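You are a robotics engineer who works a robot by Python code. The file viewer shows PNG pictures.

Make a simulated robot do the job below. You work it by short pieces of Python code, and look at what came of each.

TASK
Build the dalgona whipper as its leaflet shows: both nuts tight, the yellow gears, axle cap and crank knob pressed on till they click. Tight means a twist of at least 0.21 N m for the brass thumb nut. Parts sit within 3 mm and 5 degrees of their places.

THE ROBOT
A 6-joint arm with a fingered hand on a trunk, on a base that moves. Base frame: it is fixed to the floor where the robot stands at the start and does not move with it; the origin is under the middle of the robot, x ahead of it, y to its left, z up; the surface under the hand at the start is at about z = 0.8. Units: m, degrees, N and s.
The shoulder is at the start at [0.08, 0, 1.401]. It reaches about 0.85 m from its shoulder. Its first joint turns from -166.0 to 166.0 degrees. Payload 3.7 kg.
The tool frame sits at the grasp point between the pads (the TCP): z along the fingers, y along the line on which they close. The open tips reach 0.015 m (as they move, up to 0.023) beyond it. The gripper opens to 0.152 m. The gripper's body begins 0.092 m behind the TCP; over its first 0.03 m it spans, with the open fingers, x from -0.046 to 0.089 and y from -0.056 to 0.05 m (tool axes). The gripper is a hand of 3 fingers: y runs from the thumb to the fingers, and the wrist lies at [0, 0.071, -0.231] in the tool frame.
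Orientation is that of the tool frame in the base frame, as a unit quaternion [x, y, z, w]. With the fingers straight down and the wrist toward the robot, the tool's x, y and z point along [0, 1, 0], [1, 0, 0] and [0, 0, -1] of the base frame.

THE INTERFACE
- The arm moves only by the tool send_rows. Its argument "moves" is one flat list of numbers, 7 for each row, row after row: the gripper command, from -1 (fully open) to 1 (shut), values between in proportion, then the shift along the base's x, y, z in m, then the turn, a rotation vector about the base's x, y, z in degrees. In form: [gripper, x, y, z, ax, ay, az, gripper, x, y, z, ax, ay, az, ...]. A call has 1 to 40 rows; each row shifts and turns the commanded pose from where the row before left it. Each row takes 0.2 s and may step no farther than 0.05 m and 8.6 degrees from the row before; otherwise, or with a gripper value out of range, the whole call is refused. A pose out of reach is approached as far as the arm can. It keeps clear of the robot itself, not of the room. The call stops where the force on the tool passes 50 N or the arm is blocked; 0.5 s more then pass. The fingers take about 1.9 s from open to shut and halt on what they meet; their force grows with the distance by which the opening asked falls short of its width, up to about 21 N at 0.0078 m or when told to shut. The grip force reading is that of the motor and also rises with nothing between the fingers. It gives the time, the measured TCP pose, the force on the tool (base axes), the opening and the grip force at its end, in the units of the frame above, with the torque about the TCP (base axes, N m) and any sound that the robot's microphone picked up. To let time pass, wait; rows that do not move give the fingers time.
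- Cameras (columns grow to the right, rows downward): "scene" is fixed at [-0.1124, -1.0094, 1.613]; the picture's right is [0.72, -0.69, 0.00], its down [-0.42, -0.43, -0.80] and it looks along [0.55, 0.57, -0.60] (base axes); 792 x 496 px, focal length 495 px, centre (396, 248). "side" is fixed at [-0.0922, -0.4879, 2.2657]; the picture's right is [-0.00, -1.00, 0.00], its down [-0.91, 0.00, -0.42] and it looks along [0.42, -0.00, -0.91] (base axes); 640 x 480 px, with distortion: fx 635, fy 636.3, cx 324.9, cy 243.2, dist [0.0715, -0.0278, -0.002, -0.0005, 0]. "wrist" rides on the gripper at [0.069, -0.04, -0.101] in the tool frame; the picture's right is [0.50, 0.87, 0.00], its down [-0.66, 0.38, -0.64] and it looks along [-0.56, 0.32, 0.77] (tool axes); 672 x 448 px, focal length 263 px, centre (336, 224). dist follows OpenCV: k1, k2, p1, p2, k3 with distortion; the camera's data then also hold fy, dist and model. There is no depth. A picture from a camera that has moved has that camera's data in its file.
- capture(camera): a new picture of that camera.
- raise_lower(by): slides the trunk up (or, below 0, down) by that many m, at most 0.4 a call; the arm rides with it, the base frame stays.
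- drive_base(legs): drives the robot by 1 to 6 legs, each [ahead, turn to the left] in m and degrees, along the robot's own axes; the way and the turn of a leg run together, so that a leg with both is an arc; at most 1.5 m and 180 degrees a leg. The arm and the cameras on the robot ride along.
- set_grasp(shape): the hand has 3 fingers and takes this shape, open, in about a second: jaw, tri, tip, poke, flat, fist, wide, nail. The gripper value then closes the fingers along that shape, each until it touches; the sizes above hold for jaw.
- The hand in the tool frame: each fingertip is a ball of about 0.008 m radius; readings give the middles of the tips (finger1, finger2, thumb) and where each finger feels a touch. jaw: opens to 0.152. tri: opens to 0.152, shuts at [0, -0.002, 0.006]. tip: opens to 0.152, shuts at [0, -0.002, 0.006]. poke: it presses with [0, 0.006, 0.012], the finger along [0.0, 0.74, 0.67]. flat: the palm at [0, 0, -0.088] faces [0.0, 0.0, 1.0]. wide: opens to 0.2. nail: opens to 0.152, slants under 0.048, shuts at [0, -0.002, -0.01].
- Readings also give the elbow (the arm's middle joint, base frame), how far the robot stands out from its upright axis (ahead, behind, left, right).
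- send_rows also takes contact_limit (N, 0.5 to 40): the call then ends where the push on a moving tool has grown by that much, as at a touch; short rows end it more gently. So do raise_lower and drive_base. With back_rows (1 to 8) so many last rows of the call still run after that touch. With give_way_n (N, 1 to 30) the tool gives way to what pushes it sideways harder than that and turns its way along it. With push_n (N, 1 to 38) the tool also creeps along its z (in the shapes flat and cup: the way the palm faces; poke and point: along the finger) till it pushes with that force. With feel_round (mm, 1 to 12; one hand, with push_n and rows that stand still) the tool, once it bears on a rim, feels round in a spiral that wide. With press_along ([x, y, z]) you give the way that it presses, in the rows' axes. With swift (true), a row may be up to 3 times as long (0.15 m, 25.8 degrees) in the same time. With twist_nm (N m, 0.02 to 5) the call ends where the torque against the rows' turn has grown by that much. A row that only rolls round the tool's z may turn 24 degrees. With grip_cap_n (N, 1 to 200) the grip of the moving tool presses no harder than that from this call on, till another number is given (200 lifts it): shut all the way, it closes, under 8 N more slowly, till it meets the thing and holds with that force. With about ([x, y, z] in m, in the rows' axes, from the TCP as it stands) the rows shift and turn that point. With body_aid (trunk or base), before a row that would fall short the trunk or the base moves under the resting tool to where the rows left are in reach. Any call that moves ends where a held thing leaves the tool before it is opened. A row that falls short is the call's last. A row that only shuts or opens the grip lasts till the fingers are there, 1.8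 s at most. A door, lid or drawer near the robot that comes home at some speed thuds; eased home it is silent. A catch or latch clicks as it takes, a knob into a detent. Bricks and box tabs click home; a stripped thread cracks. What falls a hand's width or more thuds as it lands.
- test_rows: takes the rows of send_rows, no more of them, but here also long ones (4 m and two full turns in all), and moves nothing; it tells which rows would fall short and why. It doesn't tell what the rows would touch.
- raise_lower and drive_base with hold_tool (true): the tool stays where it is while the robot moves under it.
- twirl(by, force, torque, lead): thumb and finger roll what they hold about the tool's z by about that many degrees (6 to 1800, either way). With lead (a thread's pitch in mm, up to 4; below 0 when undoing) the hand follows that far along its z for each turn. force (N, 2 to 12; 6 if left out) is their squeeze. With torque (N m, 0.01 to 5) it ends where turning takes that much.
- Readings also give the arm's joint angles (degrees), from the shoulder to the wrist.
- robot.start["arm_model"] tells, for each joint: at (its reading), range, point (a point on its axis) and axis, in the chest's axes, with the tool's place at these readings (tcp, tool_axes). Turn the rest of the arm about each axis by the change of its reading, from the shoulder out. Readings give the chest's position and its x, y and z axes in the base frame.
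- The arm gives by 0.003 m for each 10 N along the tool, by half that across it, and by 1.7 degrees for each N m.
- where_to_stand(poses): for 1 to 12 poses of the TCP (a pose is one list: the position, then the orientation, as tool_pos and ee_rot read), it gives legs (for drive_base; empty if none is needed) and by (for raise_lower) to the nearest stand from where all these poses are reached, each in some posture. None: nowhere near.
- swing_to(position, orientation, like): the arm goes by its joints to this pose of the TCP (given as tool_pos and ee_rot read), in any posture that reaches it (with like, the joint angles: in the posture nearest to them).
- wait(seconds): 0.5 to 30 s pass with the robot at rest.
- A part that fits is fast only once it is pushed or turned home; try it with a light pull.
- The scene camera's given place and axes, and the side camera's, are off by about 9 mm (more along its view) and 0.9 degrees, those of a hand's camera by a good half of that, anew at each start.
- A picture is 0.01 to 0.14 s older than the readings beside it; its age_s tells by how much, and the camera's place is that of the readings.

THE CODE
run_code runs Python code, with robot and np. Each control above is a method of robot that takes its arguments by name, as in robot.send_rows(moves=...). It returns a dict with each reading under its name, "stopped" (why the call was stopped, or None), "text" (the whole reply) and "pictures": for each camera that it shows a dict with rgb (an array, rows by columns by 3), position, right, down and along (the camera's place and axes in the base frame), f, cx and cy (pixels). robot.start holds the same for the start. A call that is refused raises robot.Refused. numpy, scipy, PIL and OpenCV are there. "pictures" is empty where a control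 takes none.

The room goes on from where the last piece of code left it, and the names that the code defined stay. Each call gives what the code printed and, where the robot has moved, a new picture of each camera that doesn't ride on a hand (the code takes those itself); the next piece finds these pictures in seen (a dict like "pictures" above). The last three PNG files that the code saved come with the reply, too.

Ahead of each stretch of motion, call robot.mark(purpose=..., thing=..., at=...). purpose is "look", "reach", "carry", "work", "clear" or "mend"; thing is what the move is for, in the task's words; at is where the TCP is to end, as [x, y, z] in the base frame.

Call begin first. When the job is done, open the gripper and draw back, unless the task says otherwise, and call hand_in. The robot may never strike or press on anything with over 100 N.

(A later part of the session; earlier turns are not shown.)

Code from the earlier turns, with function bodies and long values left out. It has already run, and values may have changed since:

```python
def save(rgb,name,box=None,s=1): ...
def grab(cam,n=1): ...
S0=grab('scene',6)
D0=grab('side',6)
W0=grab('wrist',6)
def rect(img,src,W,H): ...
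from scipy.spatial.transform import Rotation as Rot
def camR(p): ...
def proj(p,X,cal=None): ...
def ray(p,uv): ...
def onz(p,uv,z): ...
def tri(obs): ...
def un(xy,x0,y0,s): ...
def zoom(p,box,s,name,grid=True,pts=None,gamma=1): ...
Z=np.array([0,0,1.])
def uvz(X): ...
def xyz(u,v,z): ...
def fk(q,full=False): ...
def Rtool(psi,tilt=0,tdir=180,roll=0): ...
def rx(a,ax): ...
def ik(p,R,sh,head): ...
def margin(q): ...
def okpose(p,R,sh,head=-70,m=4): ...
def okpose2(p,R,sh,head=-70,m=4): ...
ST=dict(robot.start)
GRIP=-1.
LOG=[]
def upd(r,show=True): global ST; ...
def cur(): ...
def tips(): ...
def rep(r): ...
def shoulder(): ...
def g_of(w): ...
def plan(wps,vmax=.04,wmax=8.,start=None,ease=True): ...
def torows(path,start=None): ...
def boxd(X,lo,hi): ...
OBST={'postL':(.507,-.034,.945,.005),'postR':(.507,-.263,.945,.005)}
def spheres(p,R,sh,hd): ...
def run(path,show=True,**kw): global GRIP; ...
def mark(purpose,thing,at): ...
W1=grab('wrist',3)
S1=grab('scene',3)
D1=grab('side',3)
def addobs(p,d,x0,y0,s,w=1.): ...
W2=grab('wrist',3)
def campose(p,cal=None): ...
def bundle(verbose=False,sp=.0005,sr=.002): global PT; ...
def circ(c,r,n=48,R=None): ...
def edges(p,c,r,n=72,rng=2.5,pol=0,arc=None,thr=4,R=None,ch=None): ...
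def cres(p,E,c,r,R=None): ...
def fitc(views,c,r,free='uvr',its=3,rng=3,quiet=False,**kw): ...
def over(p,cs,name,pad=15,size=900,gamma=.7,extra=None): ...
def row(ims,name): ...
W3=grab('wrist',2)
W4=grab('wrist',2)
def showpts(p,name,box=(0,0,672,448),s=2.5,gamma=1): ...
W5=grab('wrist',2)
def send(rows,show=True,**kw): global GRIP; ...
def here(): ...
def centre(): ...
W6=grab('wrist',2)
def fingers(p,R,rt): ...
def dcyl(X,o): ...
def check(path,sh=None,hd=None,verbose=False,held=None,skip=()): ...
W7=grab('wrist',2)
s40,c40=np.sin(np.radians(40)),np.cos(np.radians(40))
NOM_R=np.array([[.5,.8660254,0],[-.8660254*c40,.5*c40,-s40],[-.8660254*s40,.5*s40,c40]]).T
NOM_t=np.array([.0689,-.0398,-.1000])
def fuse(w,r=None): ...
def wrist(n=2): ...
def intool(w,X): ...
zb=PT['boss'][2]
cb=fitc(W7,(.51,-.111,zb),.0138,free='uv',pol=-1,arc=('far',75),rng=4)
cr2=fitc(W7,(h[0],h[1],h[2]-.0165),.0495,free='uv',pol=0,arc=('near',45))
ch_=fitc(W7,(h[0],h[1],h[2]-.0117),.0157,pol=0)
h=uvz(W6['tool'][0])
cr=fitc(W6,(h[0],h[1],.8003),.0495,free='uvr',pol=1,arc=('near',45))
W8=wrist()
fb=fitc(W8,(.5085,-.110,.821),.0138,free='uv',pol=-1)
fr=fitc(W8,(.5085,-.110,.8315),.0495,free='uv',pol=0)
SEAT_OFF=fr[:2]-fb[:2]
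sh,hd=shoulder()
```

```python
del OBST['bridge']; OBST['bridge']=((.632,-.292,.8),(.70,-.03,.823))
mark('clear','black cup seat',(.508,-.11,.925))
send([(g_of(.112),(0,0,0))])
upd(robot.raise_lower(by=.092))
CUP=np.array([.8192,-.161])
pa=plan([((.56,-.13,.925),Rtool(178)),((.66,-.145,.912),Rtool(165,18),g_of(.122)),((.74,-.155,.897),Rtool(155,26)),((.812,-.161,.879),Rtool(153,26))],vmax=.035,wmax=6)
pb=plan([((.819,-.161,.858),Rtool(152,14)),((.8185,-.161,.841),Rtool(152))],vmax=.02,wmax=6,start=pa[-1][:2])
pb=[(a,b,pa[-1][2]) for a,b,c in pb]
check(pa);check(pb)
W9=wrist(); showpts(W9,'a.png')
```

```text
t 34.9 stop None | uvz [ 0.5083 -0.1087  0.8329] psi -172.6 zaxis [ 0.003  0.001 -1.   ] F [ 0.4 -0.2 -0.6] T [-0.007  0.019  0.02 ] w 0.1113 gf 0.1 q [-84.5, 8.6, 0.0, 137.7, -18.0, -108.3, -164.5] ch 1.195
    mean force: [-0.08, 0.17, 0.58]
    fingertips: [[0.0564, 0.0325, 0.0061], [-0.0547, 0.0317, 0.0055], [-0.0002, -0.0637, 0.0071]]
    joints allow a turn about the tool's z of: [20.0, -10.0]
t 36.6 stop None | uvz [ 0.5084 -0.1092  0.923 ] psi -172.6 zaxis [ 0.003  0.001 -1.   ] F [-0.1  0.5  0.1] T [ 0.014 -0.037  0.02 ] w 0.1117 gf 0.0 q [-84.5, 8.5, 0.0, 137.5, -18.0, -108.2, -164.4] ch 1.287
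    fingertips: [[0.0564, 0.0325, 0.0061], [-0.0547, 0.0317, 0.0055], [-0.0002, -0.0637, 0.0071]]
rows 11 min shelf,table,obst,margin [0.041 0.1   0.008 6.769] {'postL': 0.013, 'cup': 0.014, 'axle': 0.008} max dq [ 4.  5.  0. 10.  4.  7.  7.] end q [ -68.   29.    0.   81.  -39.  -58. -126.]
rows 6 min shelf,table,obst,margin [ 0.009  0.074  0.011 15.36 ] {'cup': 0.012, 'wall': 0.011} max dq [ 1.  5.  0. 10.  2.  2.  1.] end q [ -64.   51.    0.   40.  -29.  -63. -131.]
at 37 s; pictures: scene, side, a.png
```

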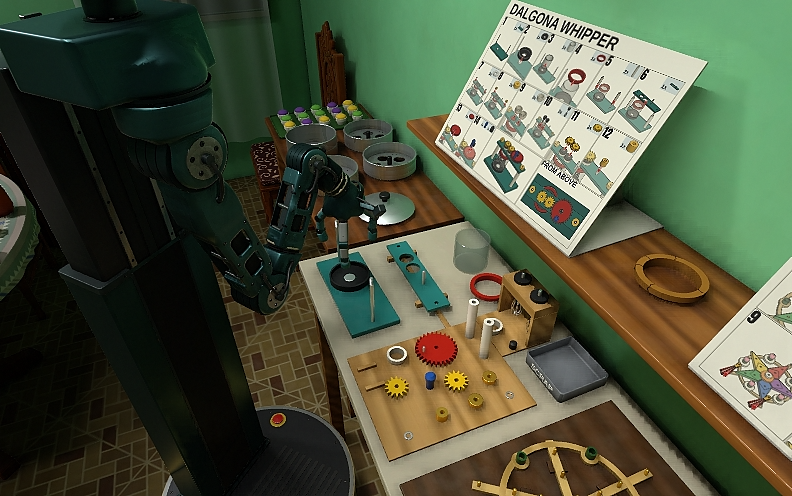

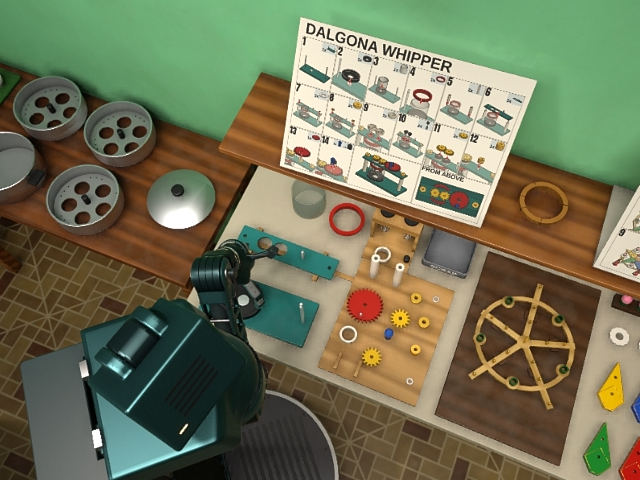

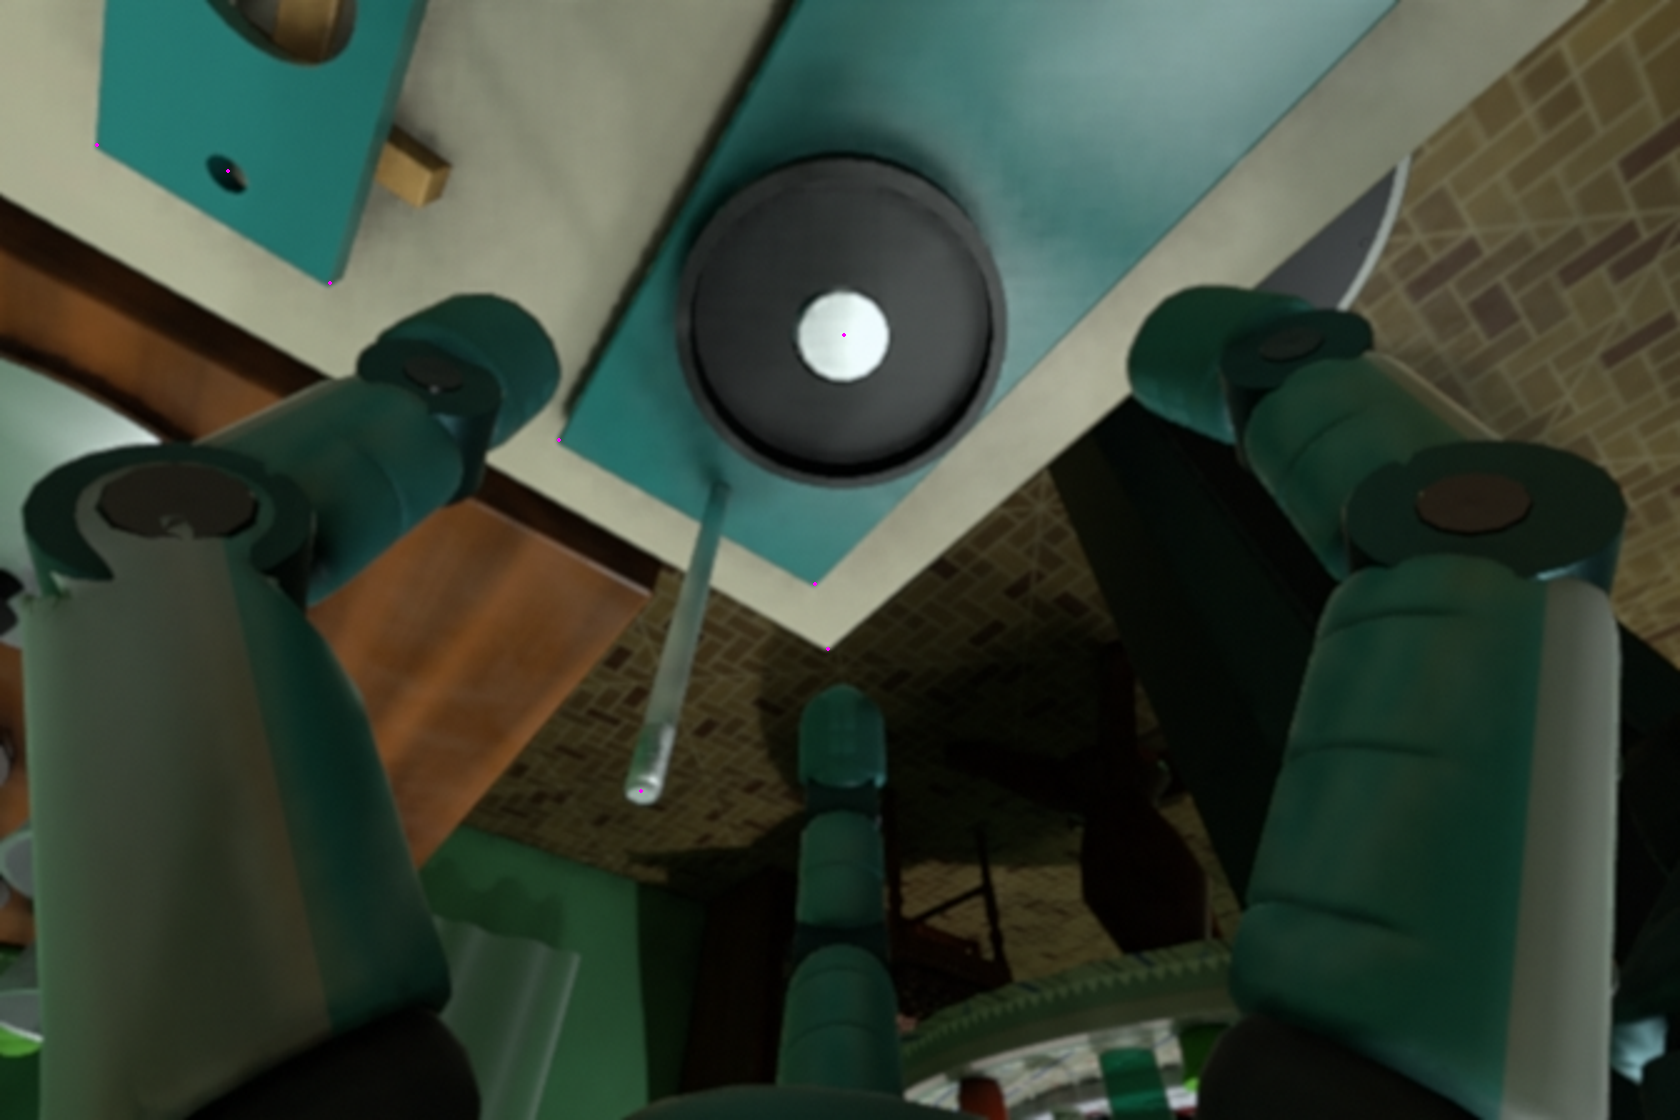

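```python
addobs(W9,{'br_fl':(97,147),'br_nl':(330,286),'br_hL':(227,174),'b_fl':(560,441),'b_nl':(815,586),'tablecorner':(828,651),'boss':(843,336),'postL':(642,794)},0,0,2.5,.7)
mark('reach','glass',(.819,-.161,.841))
pa=plan([((.56,-.135,.925),Rtool(178)),((.66,-.14,.918),Rtool(165,18),g_of(.122)),((.74,-.152,.903),Rtool(155,26)),((.812,-.161,.879),Rtool(153,26))],vmax=.035,wmax=6)
check(pa); run(pa)
W10=wrist()
c=fitc(W10,(*CUP,.8802),.0442,free='uvr',pol=0,thr=1.5,rng=3)
over(W10,[c,(c[0],c[1],.8003,.0427)],'a.png',size=1400,pad=100)
```

```text
rows 11 min shelf,table,obst,margin [0.041 0.1   0.014 6.761] {'postL': 0.018, 'cup': 0.014, 'axle': 0.014} max dq [ 5.  4.  0. 10.  4.  7.  7.] end q [ -68.   29.    0.   81.  -39.  -58. -126.]
t 39.3 stop None | uvz [ 0.8122 -0.1637  0.88  ] psi 150.6 zaxis [ 0.438  0.002 -0.899] F [0.  0.8 0.6] T [-0.004  0.009  0.   ] w 0.1208 gf 0.0 q [-67.3, 28.6, 0.0, 81.1, -39.0, -57.6, -126.0] ch 1.287
    fingertips: [[0.0604, 0.034, 0.0058], [-0.0599, 0.0345, 0.006], [0.0005, -0.0685, 0.0064]]
    joints allow a turn about the tool's z of: [310.0, -30.0]
fit [ 0.8176 -0.1609  0.8802  0.0442] n [70] med res 0.18
at 39 s; pictures: scene, side, a.png
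```

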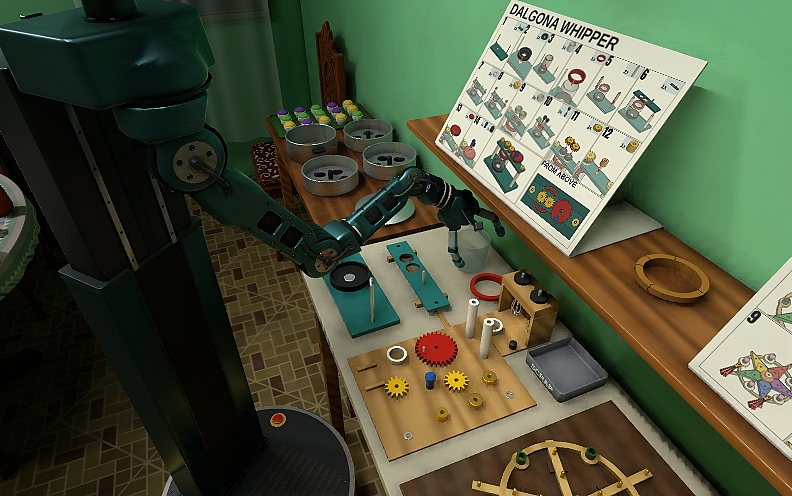

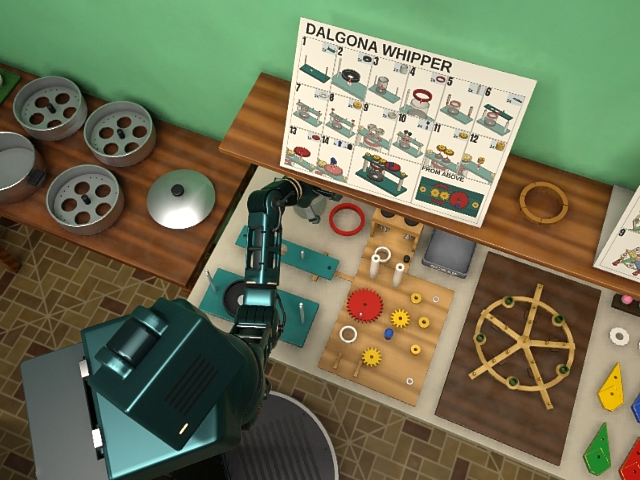

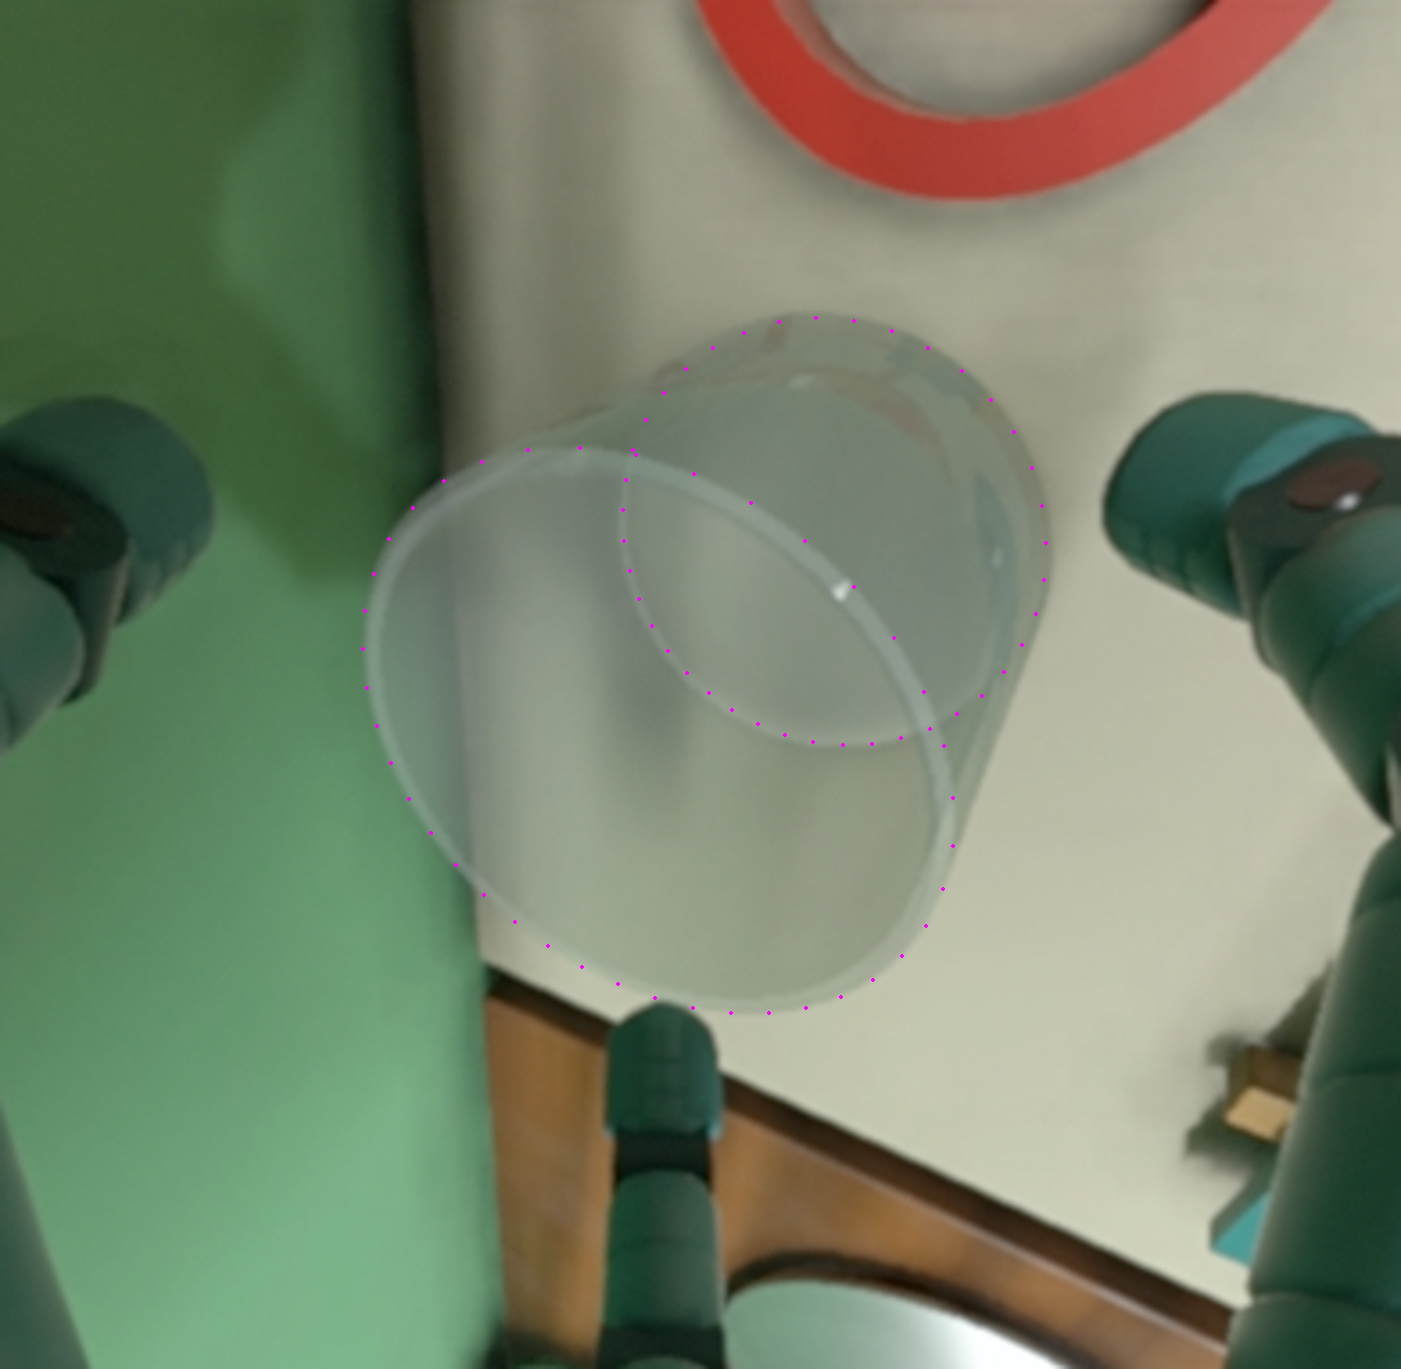

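```python
_fuse=fuse
def wrist(n=2):
    w=_fuse(grab('wrist',n)); ST['fused']=(ST['t'],w['tool']); return w
def cur():
    f=ST.get('fused')
    if f and f[0]==ST['t']: return f[1]
    return np.array(ST['tool_pos']),Rot.from_quat(ST['ee_rot']).as_matrix()
ST['fused']=(ST['t'],W10['tool'])
CUP=np.array([.8182,-.161])
pb=plan([((*CUP,.858),Rtool(152,14)),((*CUP,.841),Rtool(152))],vmax=.02,wmax=6)
check(pb); run(pb)
W11=wrist(); h=here()
c=fitc(W11,(*CUP,.8802),.0442,free='uvr',pol=0,thr=1.5,rng=4); print(h,intool(W11,c))
over(W11,[c,(c[0],c[1],.8003,.0427)],'a.png',size=1100,pad=60)
```

```text
rows 6 min shelf,table,obst,margin [ 0.009  0.074  0.012 15.641] {'cup': 0.012, 'wall': 0.012} max dq [ 1.  5.  0. 10.  2.  2.  1.] end q [ -64.   51.    0.   41.  -29.  -63. -131.]
t 40.8 stop None | uvz [ 0.8187 -0.1599  0.8388] psi 152.0 zaxis [ 0.003 -0.    -1.   ] F [-0.4 -0.3 -0.3] T [0.   0.   0.02] w 0.1208 gf 0.1 q [-64.7, 51.0, 0.0, 40.2, -29.4, -62.7, -130.1] ch 1.287
    fingertips: [[0.0604, 0.034, 0.0058], [-0.0599, 0.0345, 0.006], [0.0005, -0.0685, 0.0064]]
    joints allow a turn about the tool's z of: [10.0, -30.0]
fit [ 0.8181 -0.1615  0.8802  0.0437] n [70] med res 0.20
[ 0.8186 -0.1599  0.8392] [ 0.0014 -0.0004 -0.041 ]
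at 41 s; pictures: scene, side, a.png
```

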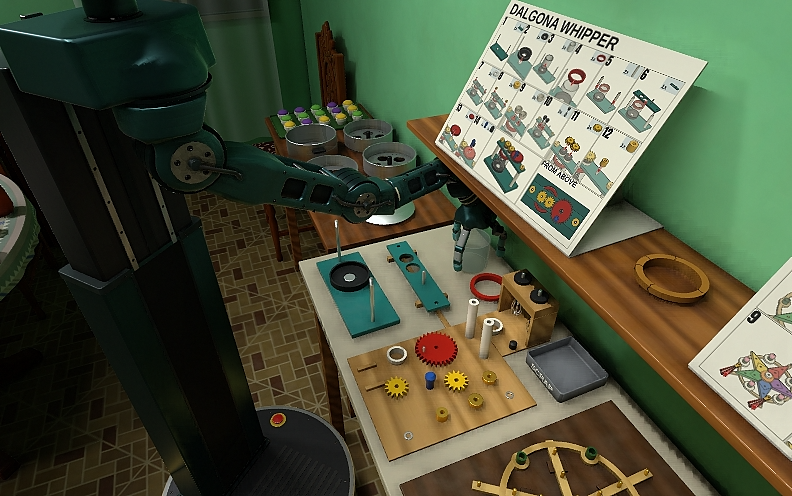

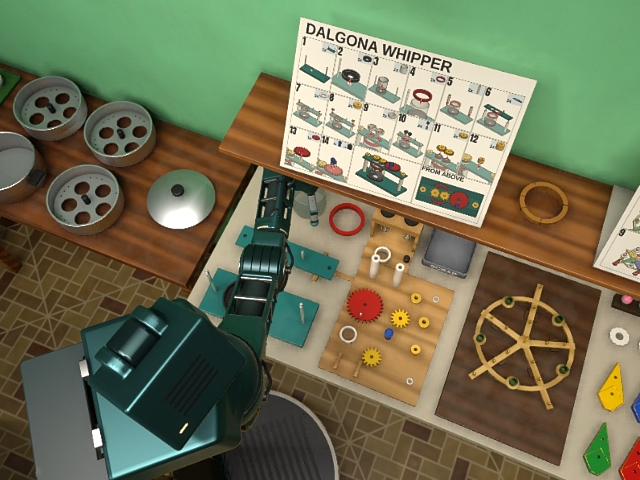

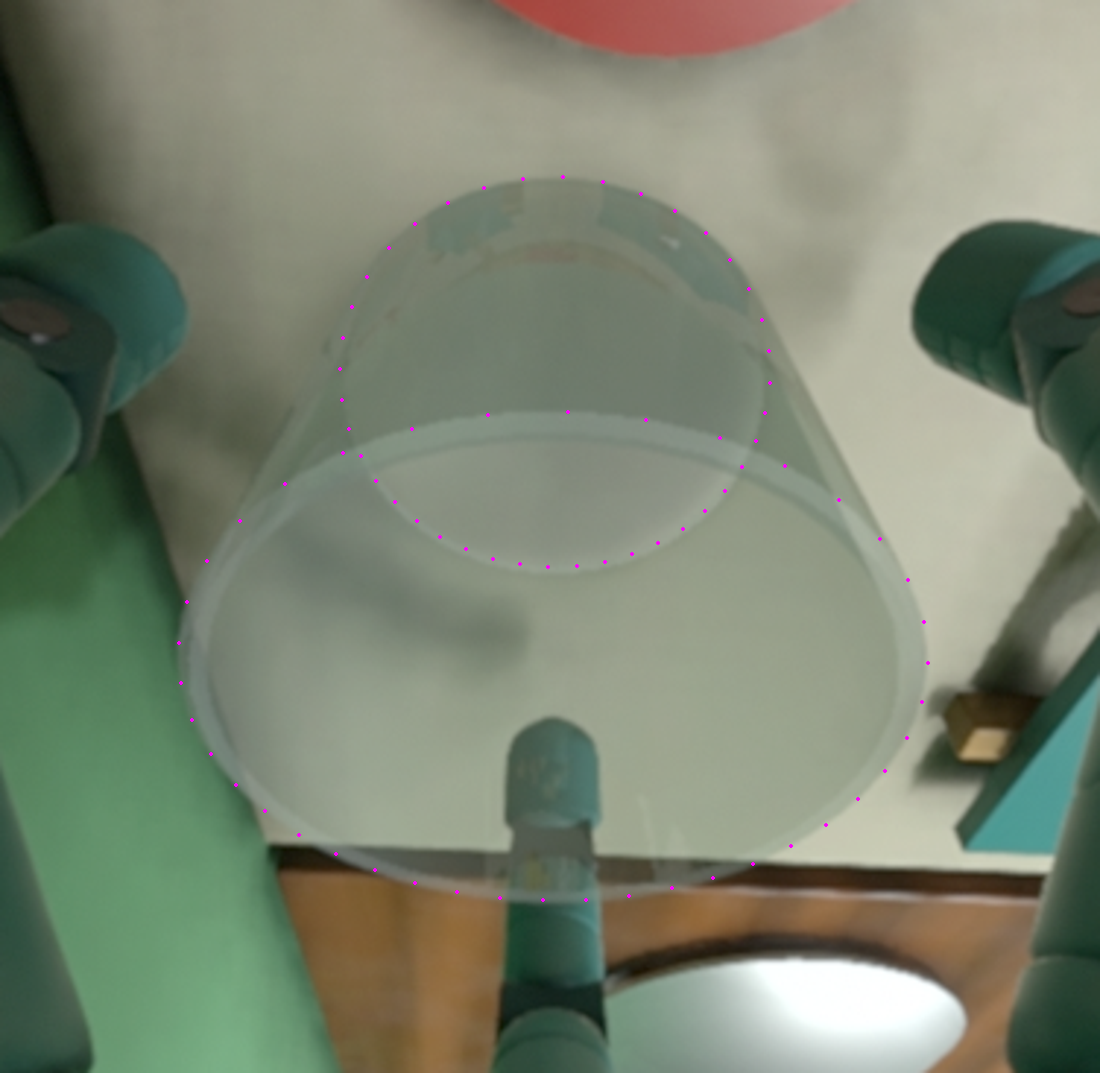

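```python
r=send([(1,(0,-.0008,0))],grip_cap_n=12)
print(centre())
W12=wrist(); h=here(); CUPB=h[2]-.8003; print(h,CUPB)
c=fitc(W12,(*CUP,.8802),.0437,free='uvr',pol=0,thr=1.5,rng=4); print(intool(W12,c))
del OBST['cup']; OBST['seat']=(.5088,-.1098,.832,.05)
held=[((.0435*np.cos(a),.0435*np.sin(a),z),.0) for a in np.linspace(0,6.28,24) for z in(CUPB,CUPB-.08)]
pa=plan([((.815,-.16,.848),None),((.785,-.15,.862),Rtool(154,7)),((.745,-.135,.882),Rtool(158,13)),((.69,-.125,.89),Rtool(165,7)),((.60,-.128,.89),Rtool(176)),((.535,-.128,.886),Rtool(185)),((.509,-.11,.882),Rtool(187))],vmax=.032,wmax=6)
check(pa,verbose=True,held=held)
print([round(min(uvz(p+R@np.array(a))[2] for a,b in held),3) for p,R,g in pa])
```

```text
t 43.2 stop None | uvz [ 0.8187 -0.1598  0.8388] psi 152.0 zaxis [ 0.006 -0.    -1.   ] F [ 0.1 -0.7  0.2] T [ 0.026 -0.012  0.02 ] w 0.0817 gf 11.8 q [-64.7, 50.8, 0.0, 40.5, -29.5, -62.7, -130.1] ch 1.287
    fingertips: [[0.0417, 0.0245, 0.0061], [-0.0425, 0.0239, 0.0063], [0.0004, -0.0498, 0.0057]]
    touch: [[0.038, 0.0219, 0.0065], [-0.0374, 0.0208, 0.0063], [-0.0005, -0.0438, 0.0059]]
    joints allow a turn about the tool's z of: [10.0, -30.0]
(array([-0.0002, -0.0008,  0.006 ]), np.float64(0.0489779004599138))
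[ 0.8186 -0.1598  0.8392] 0.03893334022577777
fit [ 0.8189 -0.1611  0.8802  0.0438] n [67] med res 0.37
[ 0.0009 -0.001  -0.041 ]
[ 0.812 -0.16   0.851] [ -65.   47.    0.   50.  -28.  -67. -133.] [ 0.006  0.084  0.025 25.394] wall
[ 0.786 -0.15   0.862] [ -67.   37.    0.   71.  -29.  -72. -136.] [ 0.005  0.094  0.045 36.481] bridge
[ 0.76  -0.14   0.876] [ -70.   31.    0.   84.  -30.  -75. -138.] [ 0.017  0.107  0.026 34.033] bridge
[ 0.732 -0.132  0.885] [ -72.   26.    0.   93.  -30.  -78. -141.] [ 0.035  0.116  0.015 30.557] bridge
[ 0.702 -0.126  0.889] [ -73.   25.    0.   99.  -27.  -83. -146.] [ 0.044  0.113  0.022 25.501] bridge
[ 0.672 -0.125  0.89 ] [ -74.   22.    0.  105.  -24.  -88. -151.] [ 0.055  0.108  0.024 21.119] bridge
[ 0.641 -0.126  0.89 ] [ -74.   19.    0.  111.  -21.  -91. -155.] [ 0.073  0.106  0.028 17.219] bridge
[ 0.61  -0.128  0.89 ] [ -75.   16.    0.  116.  -19.  -95. -158.] [ 0.09   0.105  0.021 13.789] seat
[ 0.579 -0.129  0.889] [ -76.   12.    0.  123.  -17.  -98. -161.] [ 0.112  0.109  0.019 11.022] seat
[ 0.549 -0.13   0.887] [ -77.    8.    0.  129.  -16.  -99. -163.] [0.138 0.119 0.016 8.866] seat
[ 0.52  -0.12   0.884] [ -81.    4.    0.  132.  -16.  -99. -163.] [0.159 0.117 0.013 9.288] seat
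[ 0.509 -0.11   0.882] [ -84.    3.    0.  133.  -17.  -99. -161.] [ 0.168  0.115  0.011 10.77 ] seat
rows 12 min shelf,table,obst,margin [0.005 0.084 0.011 8.866] {'postL': 0.017, 'bridge': 0.015, 'seat': 0.011} max dq [ 4. 10.  0. 20.  3.  5.  5.] end q [ -84.    3.    0.  133.  -17.  -99. -161.]
[np.float64(0.811), np.float64(0.818), np.float64(0.83), np.float64(0.838), np.float64(0.845), np.float64(0.847), np.float64(0.849), np.float64(0.85), np.float64(0.851), np.float64(0.848), np.float64(0.845), np.float64(0.843)]
at 43 s; pictures: scene, side
```

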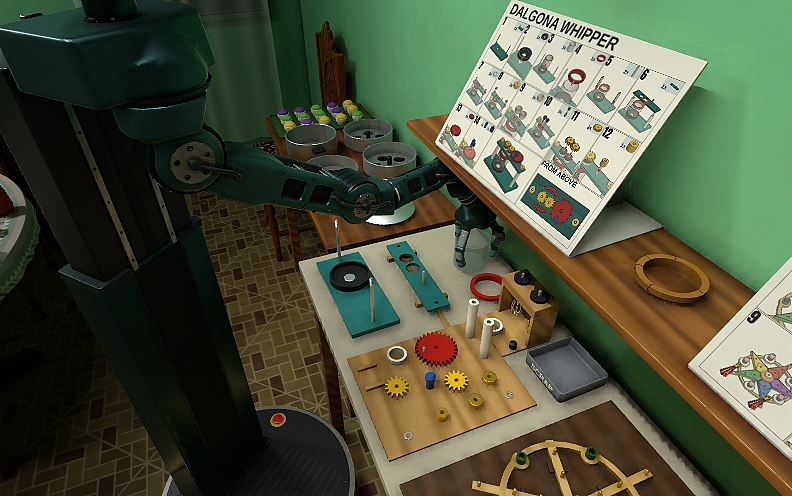

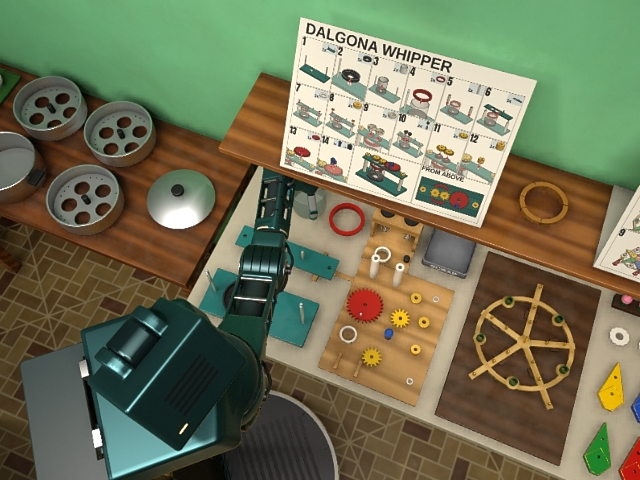

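```python
mark('carry','glass',(.509,-.11,.86))
pa=plan([((.815,-.16,.845),None),((.785,-.15,.857),Rtool(154,7)),((.745,-.135,.881),Rtool(158,13)),((.69,-.125,.89),Rtool(165,7)),((.60,-.128,.89),Rtool(176)),((.535,-.128,.886),Rtool(185)),((.509,-.11,.880),Rtool(187))],vmax=.03,wmax=6)
check(pa,held=held); run(pa)
W13=wrist(); h=here(); print(h)
c=fitc(W13,(h[0],h[1],h[2]+.041),.0437,free='uvr',pol=0,thr=1.5,rng=4); print(intool(W13,c))
cb=fitc(W13,(c[0],c[1],h[2]-CUPB),.0435,free='uv',pol=0,thr=1.5,rng=3,arc=('near',70)); print(intool(W13,cb))
fb=fitc(W13,(.5085,-.110,.821),.0138,free='uv',pol=-1,rng=4); fr=fitc(W13,(.509,-.110,.8315),.0495,free='uv',pol=0,rng=4)
over(W13,[c,cb,fb,fr],'a.png',size=1300,pad=20)
```

```text
rows 13 min shelf,table,obst,margin [0.009 0.081 0.009 8.615] {'postL': 0.018, 'bridge': 0.013, 'seat': 0.009} max dq [ 4. 10.  0. 19.  3.  5.  5.] end q [ -84.    3.    0.  133.  -17.  -99. -161.]
t 46.3 stop None | uvz [ 0.5089 -0.1116  0.8822] psi -173.1 zaxis [ 0.001 -0.003 -1.   ] F [-0.2  0.2 -1.7] T [-0.006 -0.013  0.03 ] w 0.0814 gf 12.3 q [-84.4, 3.1, 0.0, 132.9, -17.7, -98.9, -161.2] ch 1.287
    fingertips: [[0.0417, 0.0245, 0.0061], [-0.0425, 0.0239, 0.0063], [0.0004, -0.0498, 0.0057]]
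    touch: [[0.0367, 0.0229, 0.0063], [-0.0383, 0.0207, 0.0061], [-0.0016, -0.0438, 0.007]]
    joints allow a turn about the tool's z of: [40.0, -10.0]
[ 0.5089 -0.1116  0.882 ]
fit [ 0.5094 -0.1122  0.923   0.0436] n [60] med res 0.24
[ 0.0008 -0.0005 -0.041 ]
fit [ 0.5099 -0.1115  0.843   0.0435] n [24] med res 0.29
[-0.0001 -0.0009  0.0389]
fit [ 0.5084 -0.1094  0.821   0.0138] n [72] med res 0.31
fit [ 0.5089 -0.1089  0.8315  0.0495] n [54] med res 0.78
at 46 s; pictures: scene, side, a.png
```

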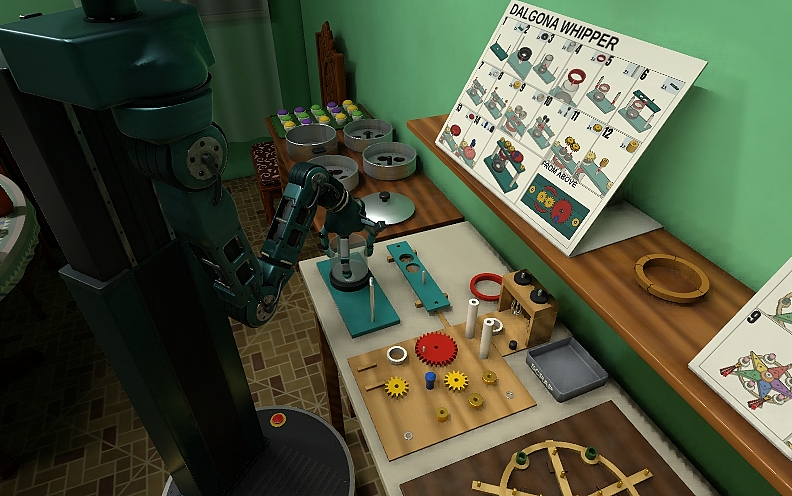

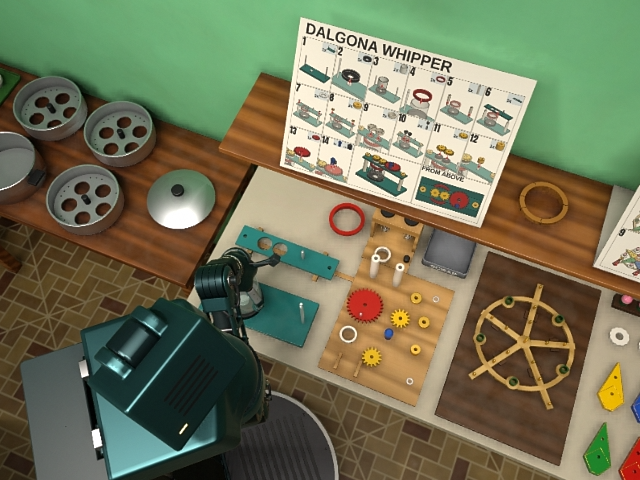

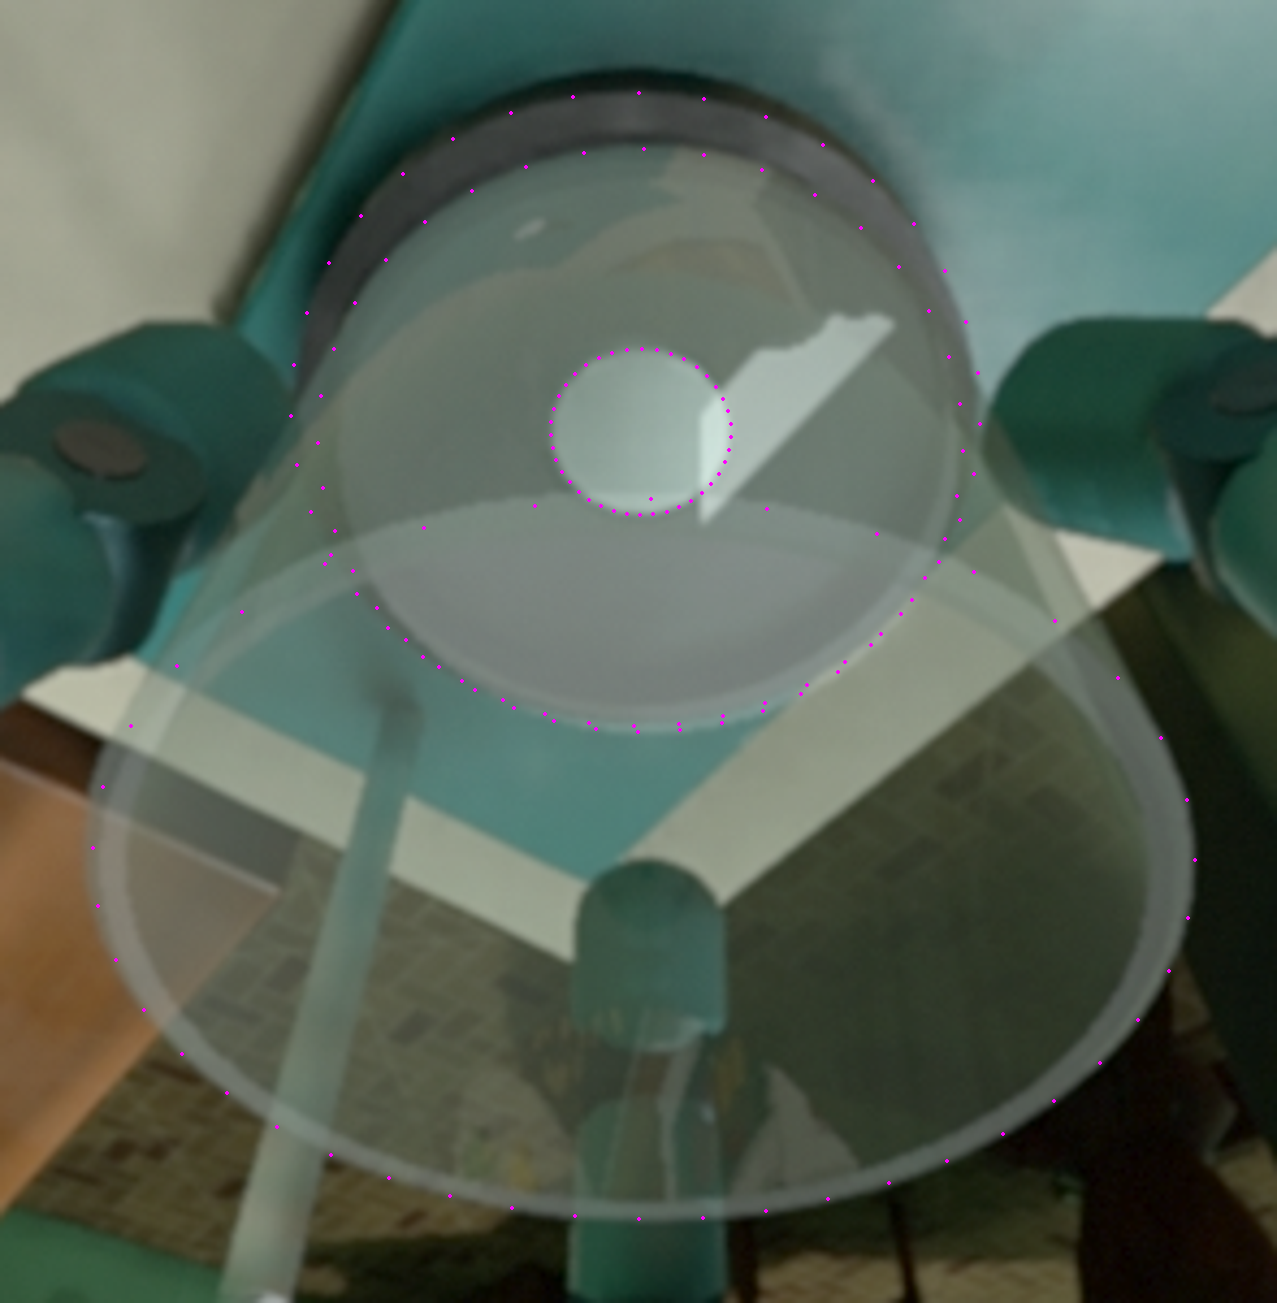

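```python
r=send([(None,(-.0009,.0025,-.004))]+[(None,(0,0,-.0035))]*6,contact_limit=3.5)
W14=wrist(); h=here(); print(h,h[2]-CUPB)
showpts(W14,'a.png',(200,60,480,320),4,gamma=.6)
```

```text
t 48.4 stop stopped in row 7: the force on the tool changed by as much as was asked; the commanded pose now lies on the row's line, as far along as the tool got | uvz [ 0.5061 -0.1091  0.8616] psi -173.1 zaxis [-0.003 -0.001 -1.   ] F [ 1.1 -0.6 -0.2] T [ 0.027 -0.043 -0.02 ] w 0.0813 gf 11.7 q [-85.0, 1.0, 0.0, 130.0, -17.7, -94.4, -159.0] ch 1.287
    fingertips: [[0.0417, 0.0245, 0.0061], [-0.0425, 0.0239, 0.0063], [0.0004, -0.0498, 0.0057]]
    touch: [[0.0371, 0.022, 0.0057], [-0.0385, 0.0205, 0.0064], [-0.0015, -0.0439, 0.0058]]
    joints allow a turn about the tool's z of: [40.0, -10.0]
    stopped in row 7: the force on the tool changed by as much as was asked; the commanded pose now lies on the row's line, as far along as the tool got
[ 0.5069 -0.1087  0.8616] 0.822630540036361
at 48 s; pictures: scene, side, a.png
```

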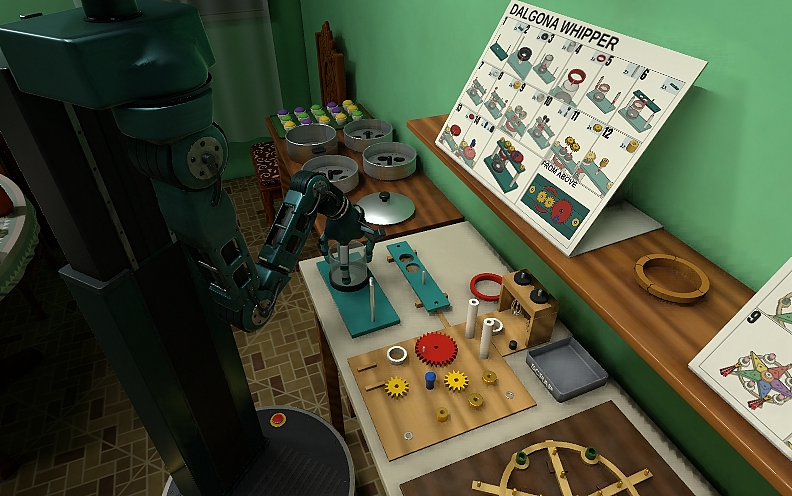

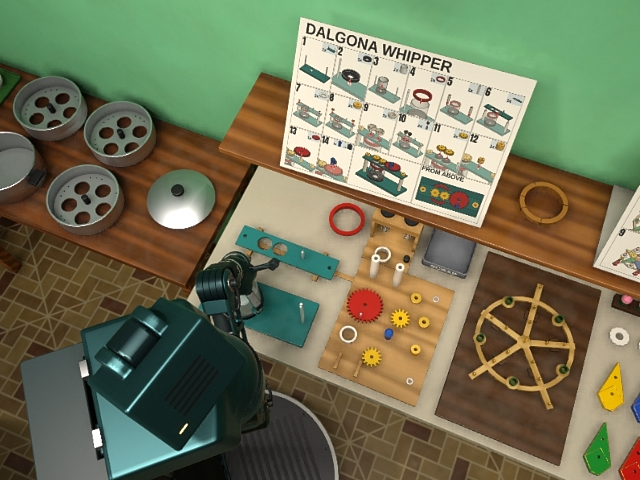

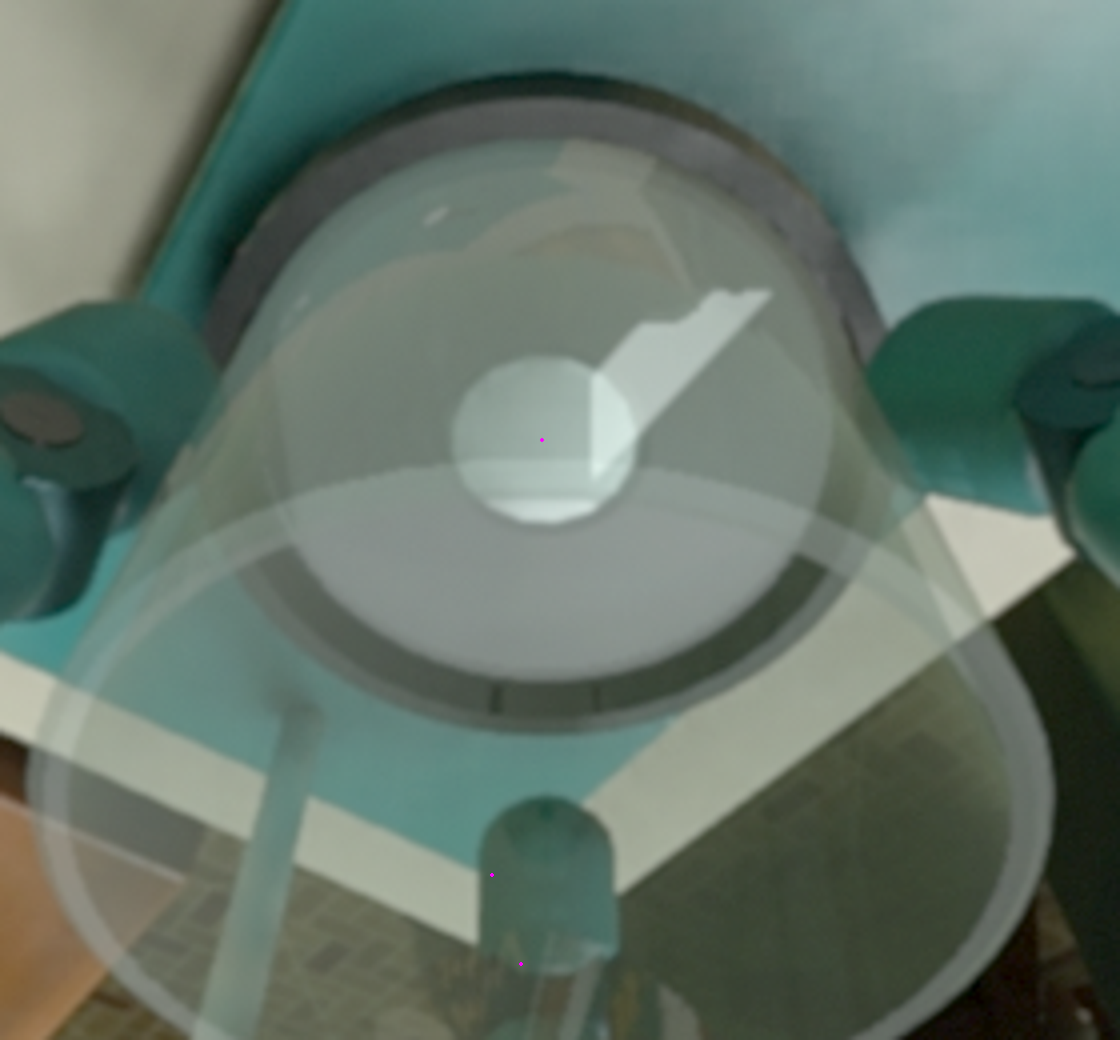

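```python
addobs(S0,{'rk_fr':(450,515)},485,255,9); addobs(W0,{'rk_fr':(998-810,748)},260,225,8)
bundle()
for k in('rk_fr','whisk2','ring','tube1','tube2','postL','postR','boss','t3','t1','br_hL','br_hR','axle'): print(k,uvz(PT[k]))
zr=PT['rk_fr'][2]
for q in [(160,195),(365,122),(678,435)]: print(uvz(onz(S0,un(q,485,255,9),zr)))
print('whisk1',uvz(onz(S0,un((345,165),485,255,9),PT['whisk2'][2])))
p,R=W0['tool']; p=p+W0['err'][:3]
cb=tri([(S0,un((832,853),200,0,6)),(D0,un((787,690),90,120,6))]); print('cam box',R.T@(cb-p),R.T@(campose(W0)[1]-p))
cc=R.T@(cb-p)
corn=np.array([cc+NOM_R@(np.array([a,b,c])*[.011,.011,.009]) for a in(-1,1) for b in(-1,1) for c in(-1,1)]); print(corn)
p1,R1=W1['tool']; p1=p1+W1['err'][:3]
row([zoom(S0,(320,120,380,165),10,None,pts=proj(S0,p+corn@R.T),gamma=.6),zoom(D0,(205,215,255,250),12,None,pts=proj(D0,p+corn@R.T),gamma=.6),zoom(D1,(270,220,320,255),12,None,pts=proj(D1,p1+corn@R1.T),gamma=.6)],'a.png')
rg=fitc([W0,D1,S1],(.807,-.27,.816),.046,free='uvzr',pol=0,arc=('far',80),ch=(1,-1,0))
rg2=fitc([W10,W2],(.807,-.27,.816),.046,free='uvzr',pol=0,ch=(1,-.5,-.5),arc=(90,70))
row([over(W2,[rg,(rg[0],rg[1],.808,.046),(rg[0],rg[1],.8003,.040)],None),over(S1,[rg,(rg[0],rg[1],.808,.046),(rg[0],rg[1],.8003,.040)],None,pad=5)],'b.png')
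```

```text
wrist [ 0.6857  1.0227  1.6363  3.0607 -5.7657  0.3855] sd [0.6047 0.8416 0.8356 1.7743 2.4819 2.8678] old [ 1.0913 -1.1811  0.4746 -0.2863  0.0813  0.0872]
  view 0 [-0.1 -0.1  0.  -1.   1.   0.9]
  view 1 [ 0.1  0.1  0.1 -0.2 -0.6 -0.9]
  view 2 [-0.4  0.5 -0.1  0.9  0.5 -0.1]
  view 3 [-0.3 -0.3  0.  -1.1  0.4  0.1]
  view 4 [ 0.3  0.1  0.5  0.1 -0.6  0.4]
  view 5 [ 0.2  0.1 -0.2 -0.1  0.5 -0.1]
  view 6 [ 0.1 -0.2 -0.2 -0.6  0.3 -0.6]
rk_fr [ 0.7804 -0.4605  0.9118]
whisk2 [ 0.8093 -0.4305  0.9326]
ring [ 0.8073 -0.2693  0.8127]
tube1 [ 0.6869 -0.3822  0.9066]
tube2 [ 0.6846 -0.4423  0.9068]
postL [ 0.5091 -0.0351  0.941 ]
postR [ 0.5087 -0.2652  0.9408]
boss [ 0.5088 -0.1104  0.8208]
t3 [ 0.7145 -0.5829  0.8055]
t1 [ 0.423  -0.3346  0.8038]
br_hL [ 0.6668 -0.046   0.822 ]
br_hR [ 0.6595 -0.2762  0.8225]
axle [ 0.6616 -0.2047  0.8596]
[ 0.7805 -0.3447  0.9118]
[ 0.8411 -0.3422  0.9118]
[ 0.8404 -0.4616  0.9118]
whisk1 [ 0.8101 -0.3726  0.9326]
cam box [ 0.0786 -0.0433 -0.1191] [ 0.0677 -0.0383 -0.0994]
[[ 0.0854 -0.0599 -0.1189]
 [ 0.0754 -0.0541 -0.1051]
 [ 0.0708 -0.0515 -0.133 ]
 [ 0.0608 -0.0457 -0.1193]
 [ 0.0964 -0.0409 -0.1189]
 [ 0.0864 -0.0351 -0.1051]
 [ 0.0818 -0.0324 -0.133 ]
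 [ 0.0718 -0.0266 -0.1193]]
fit [ 0.8063 -0.2698  0.8167  0.0452] n [32, 32, 25] med res 0.10
fit [ 0.8055 -0.2696  0.8155  0.0461] n [22, 25] med res 0.19
at 48 s; pictures: a.png, b.png
```

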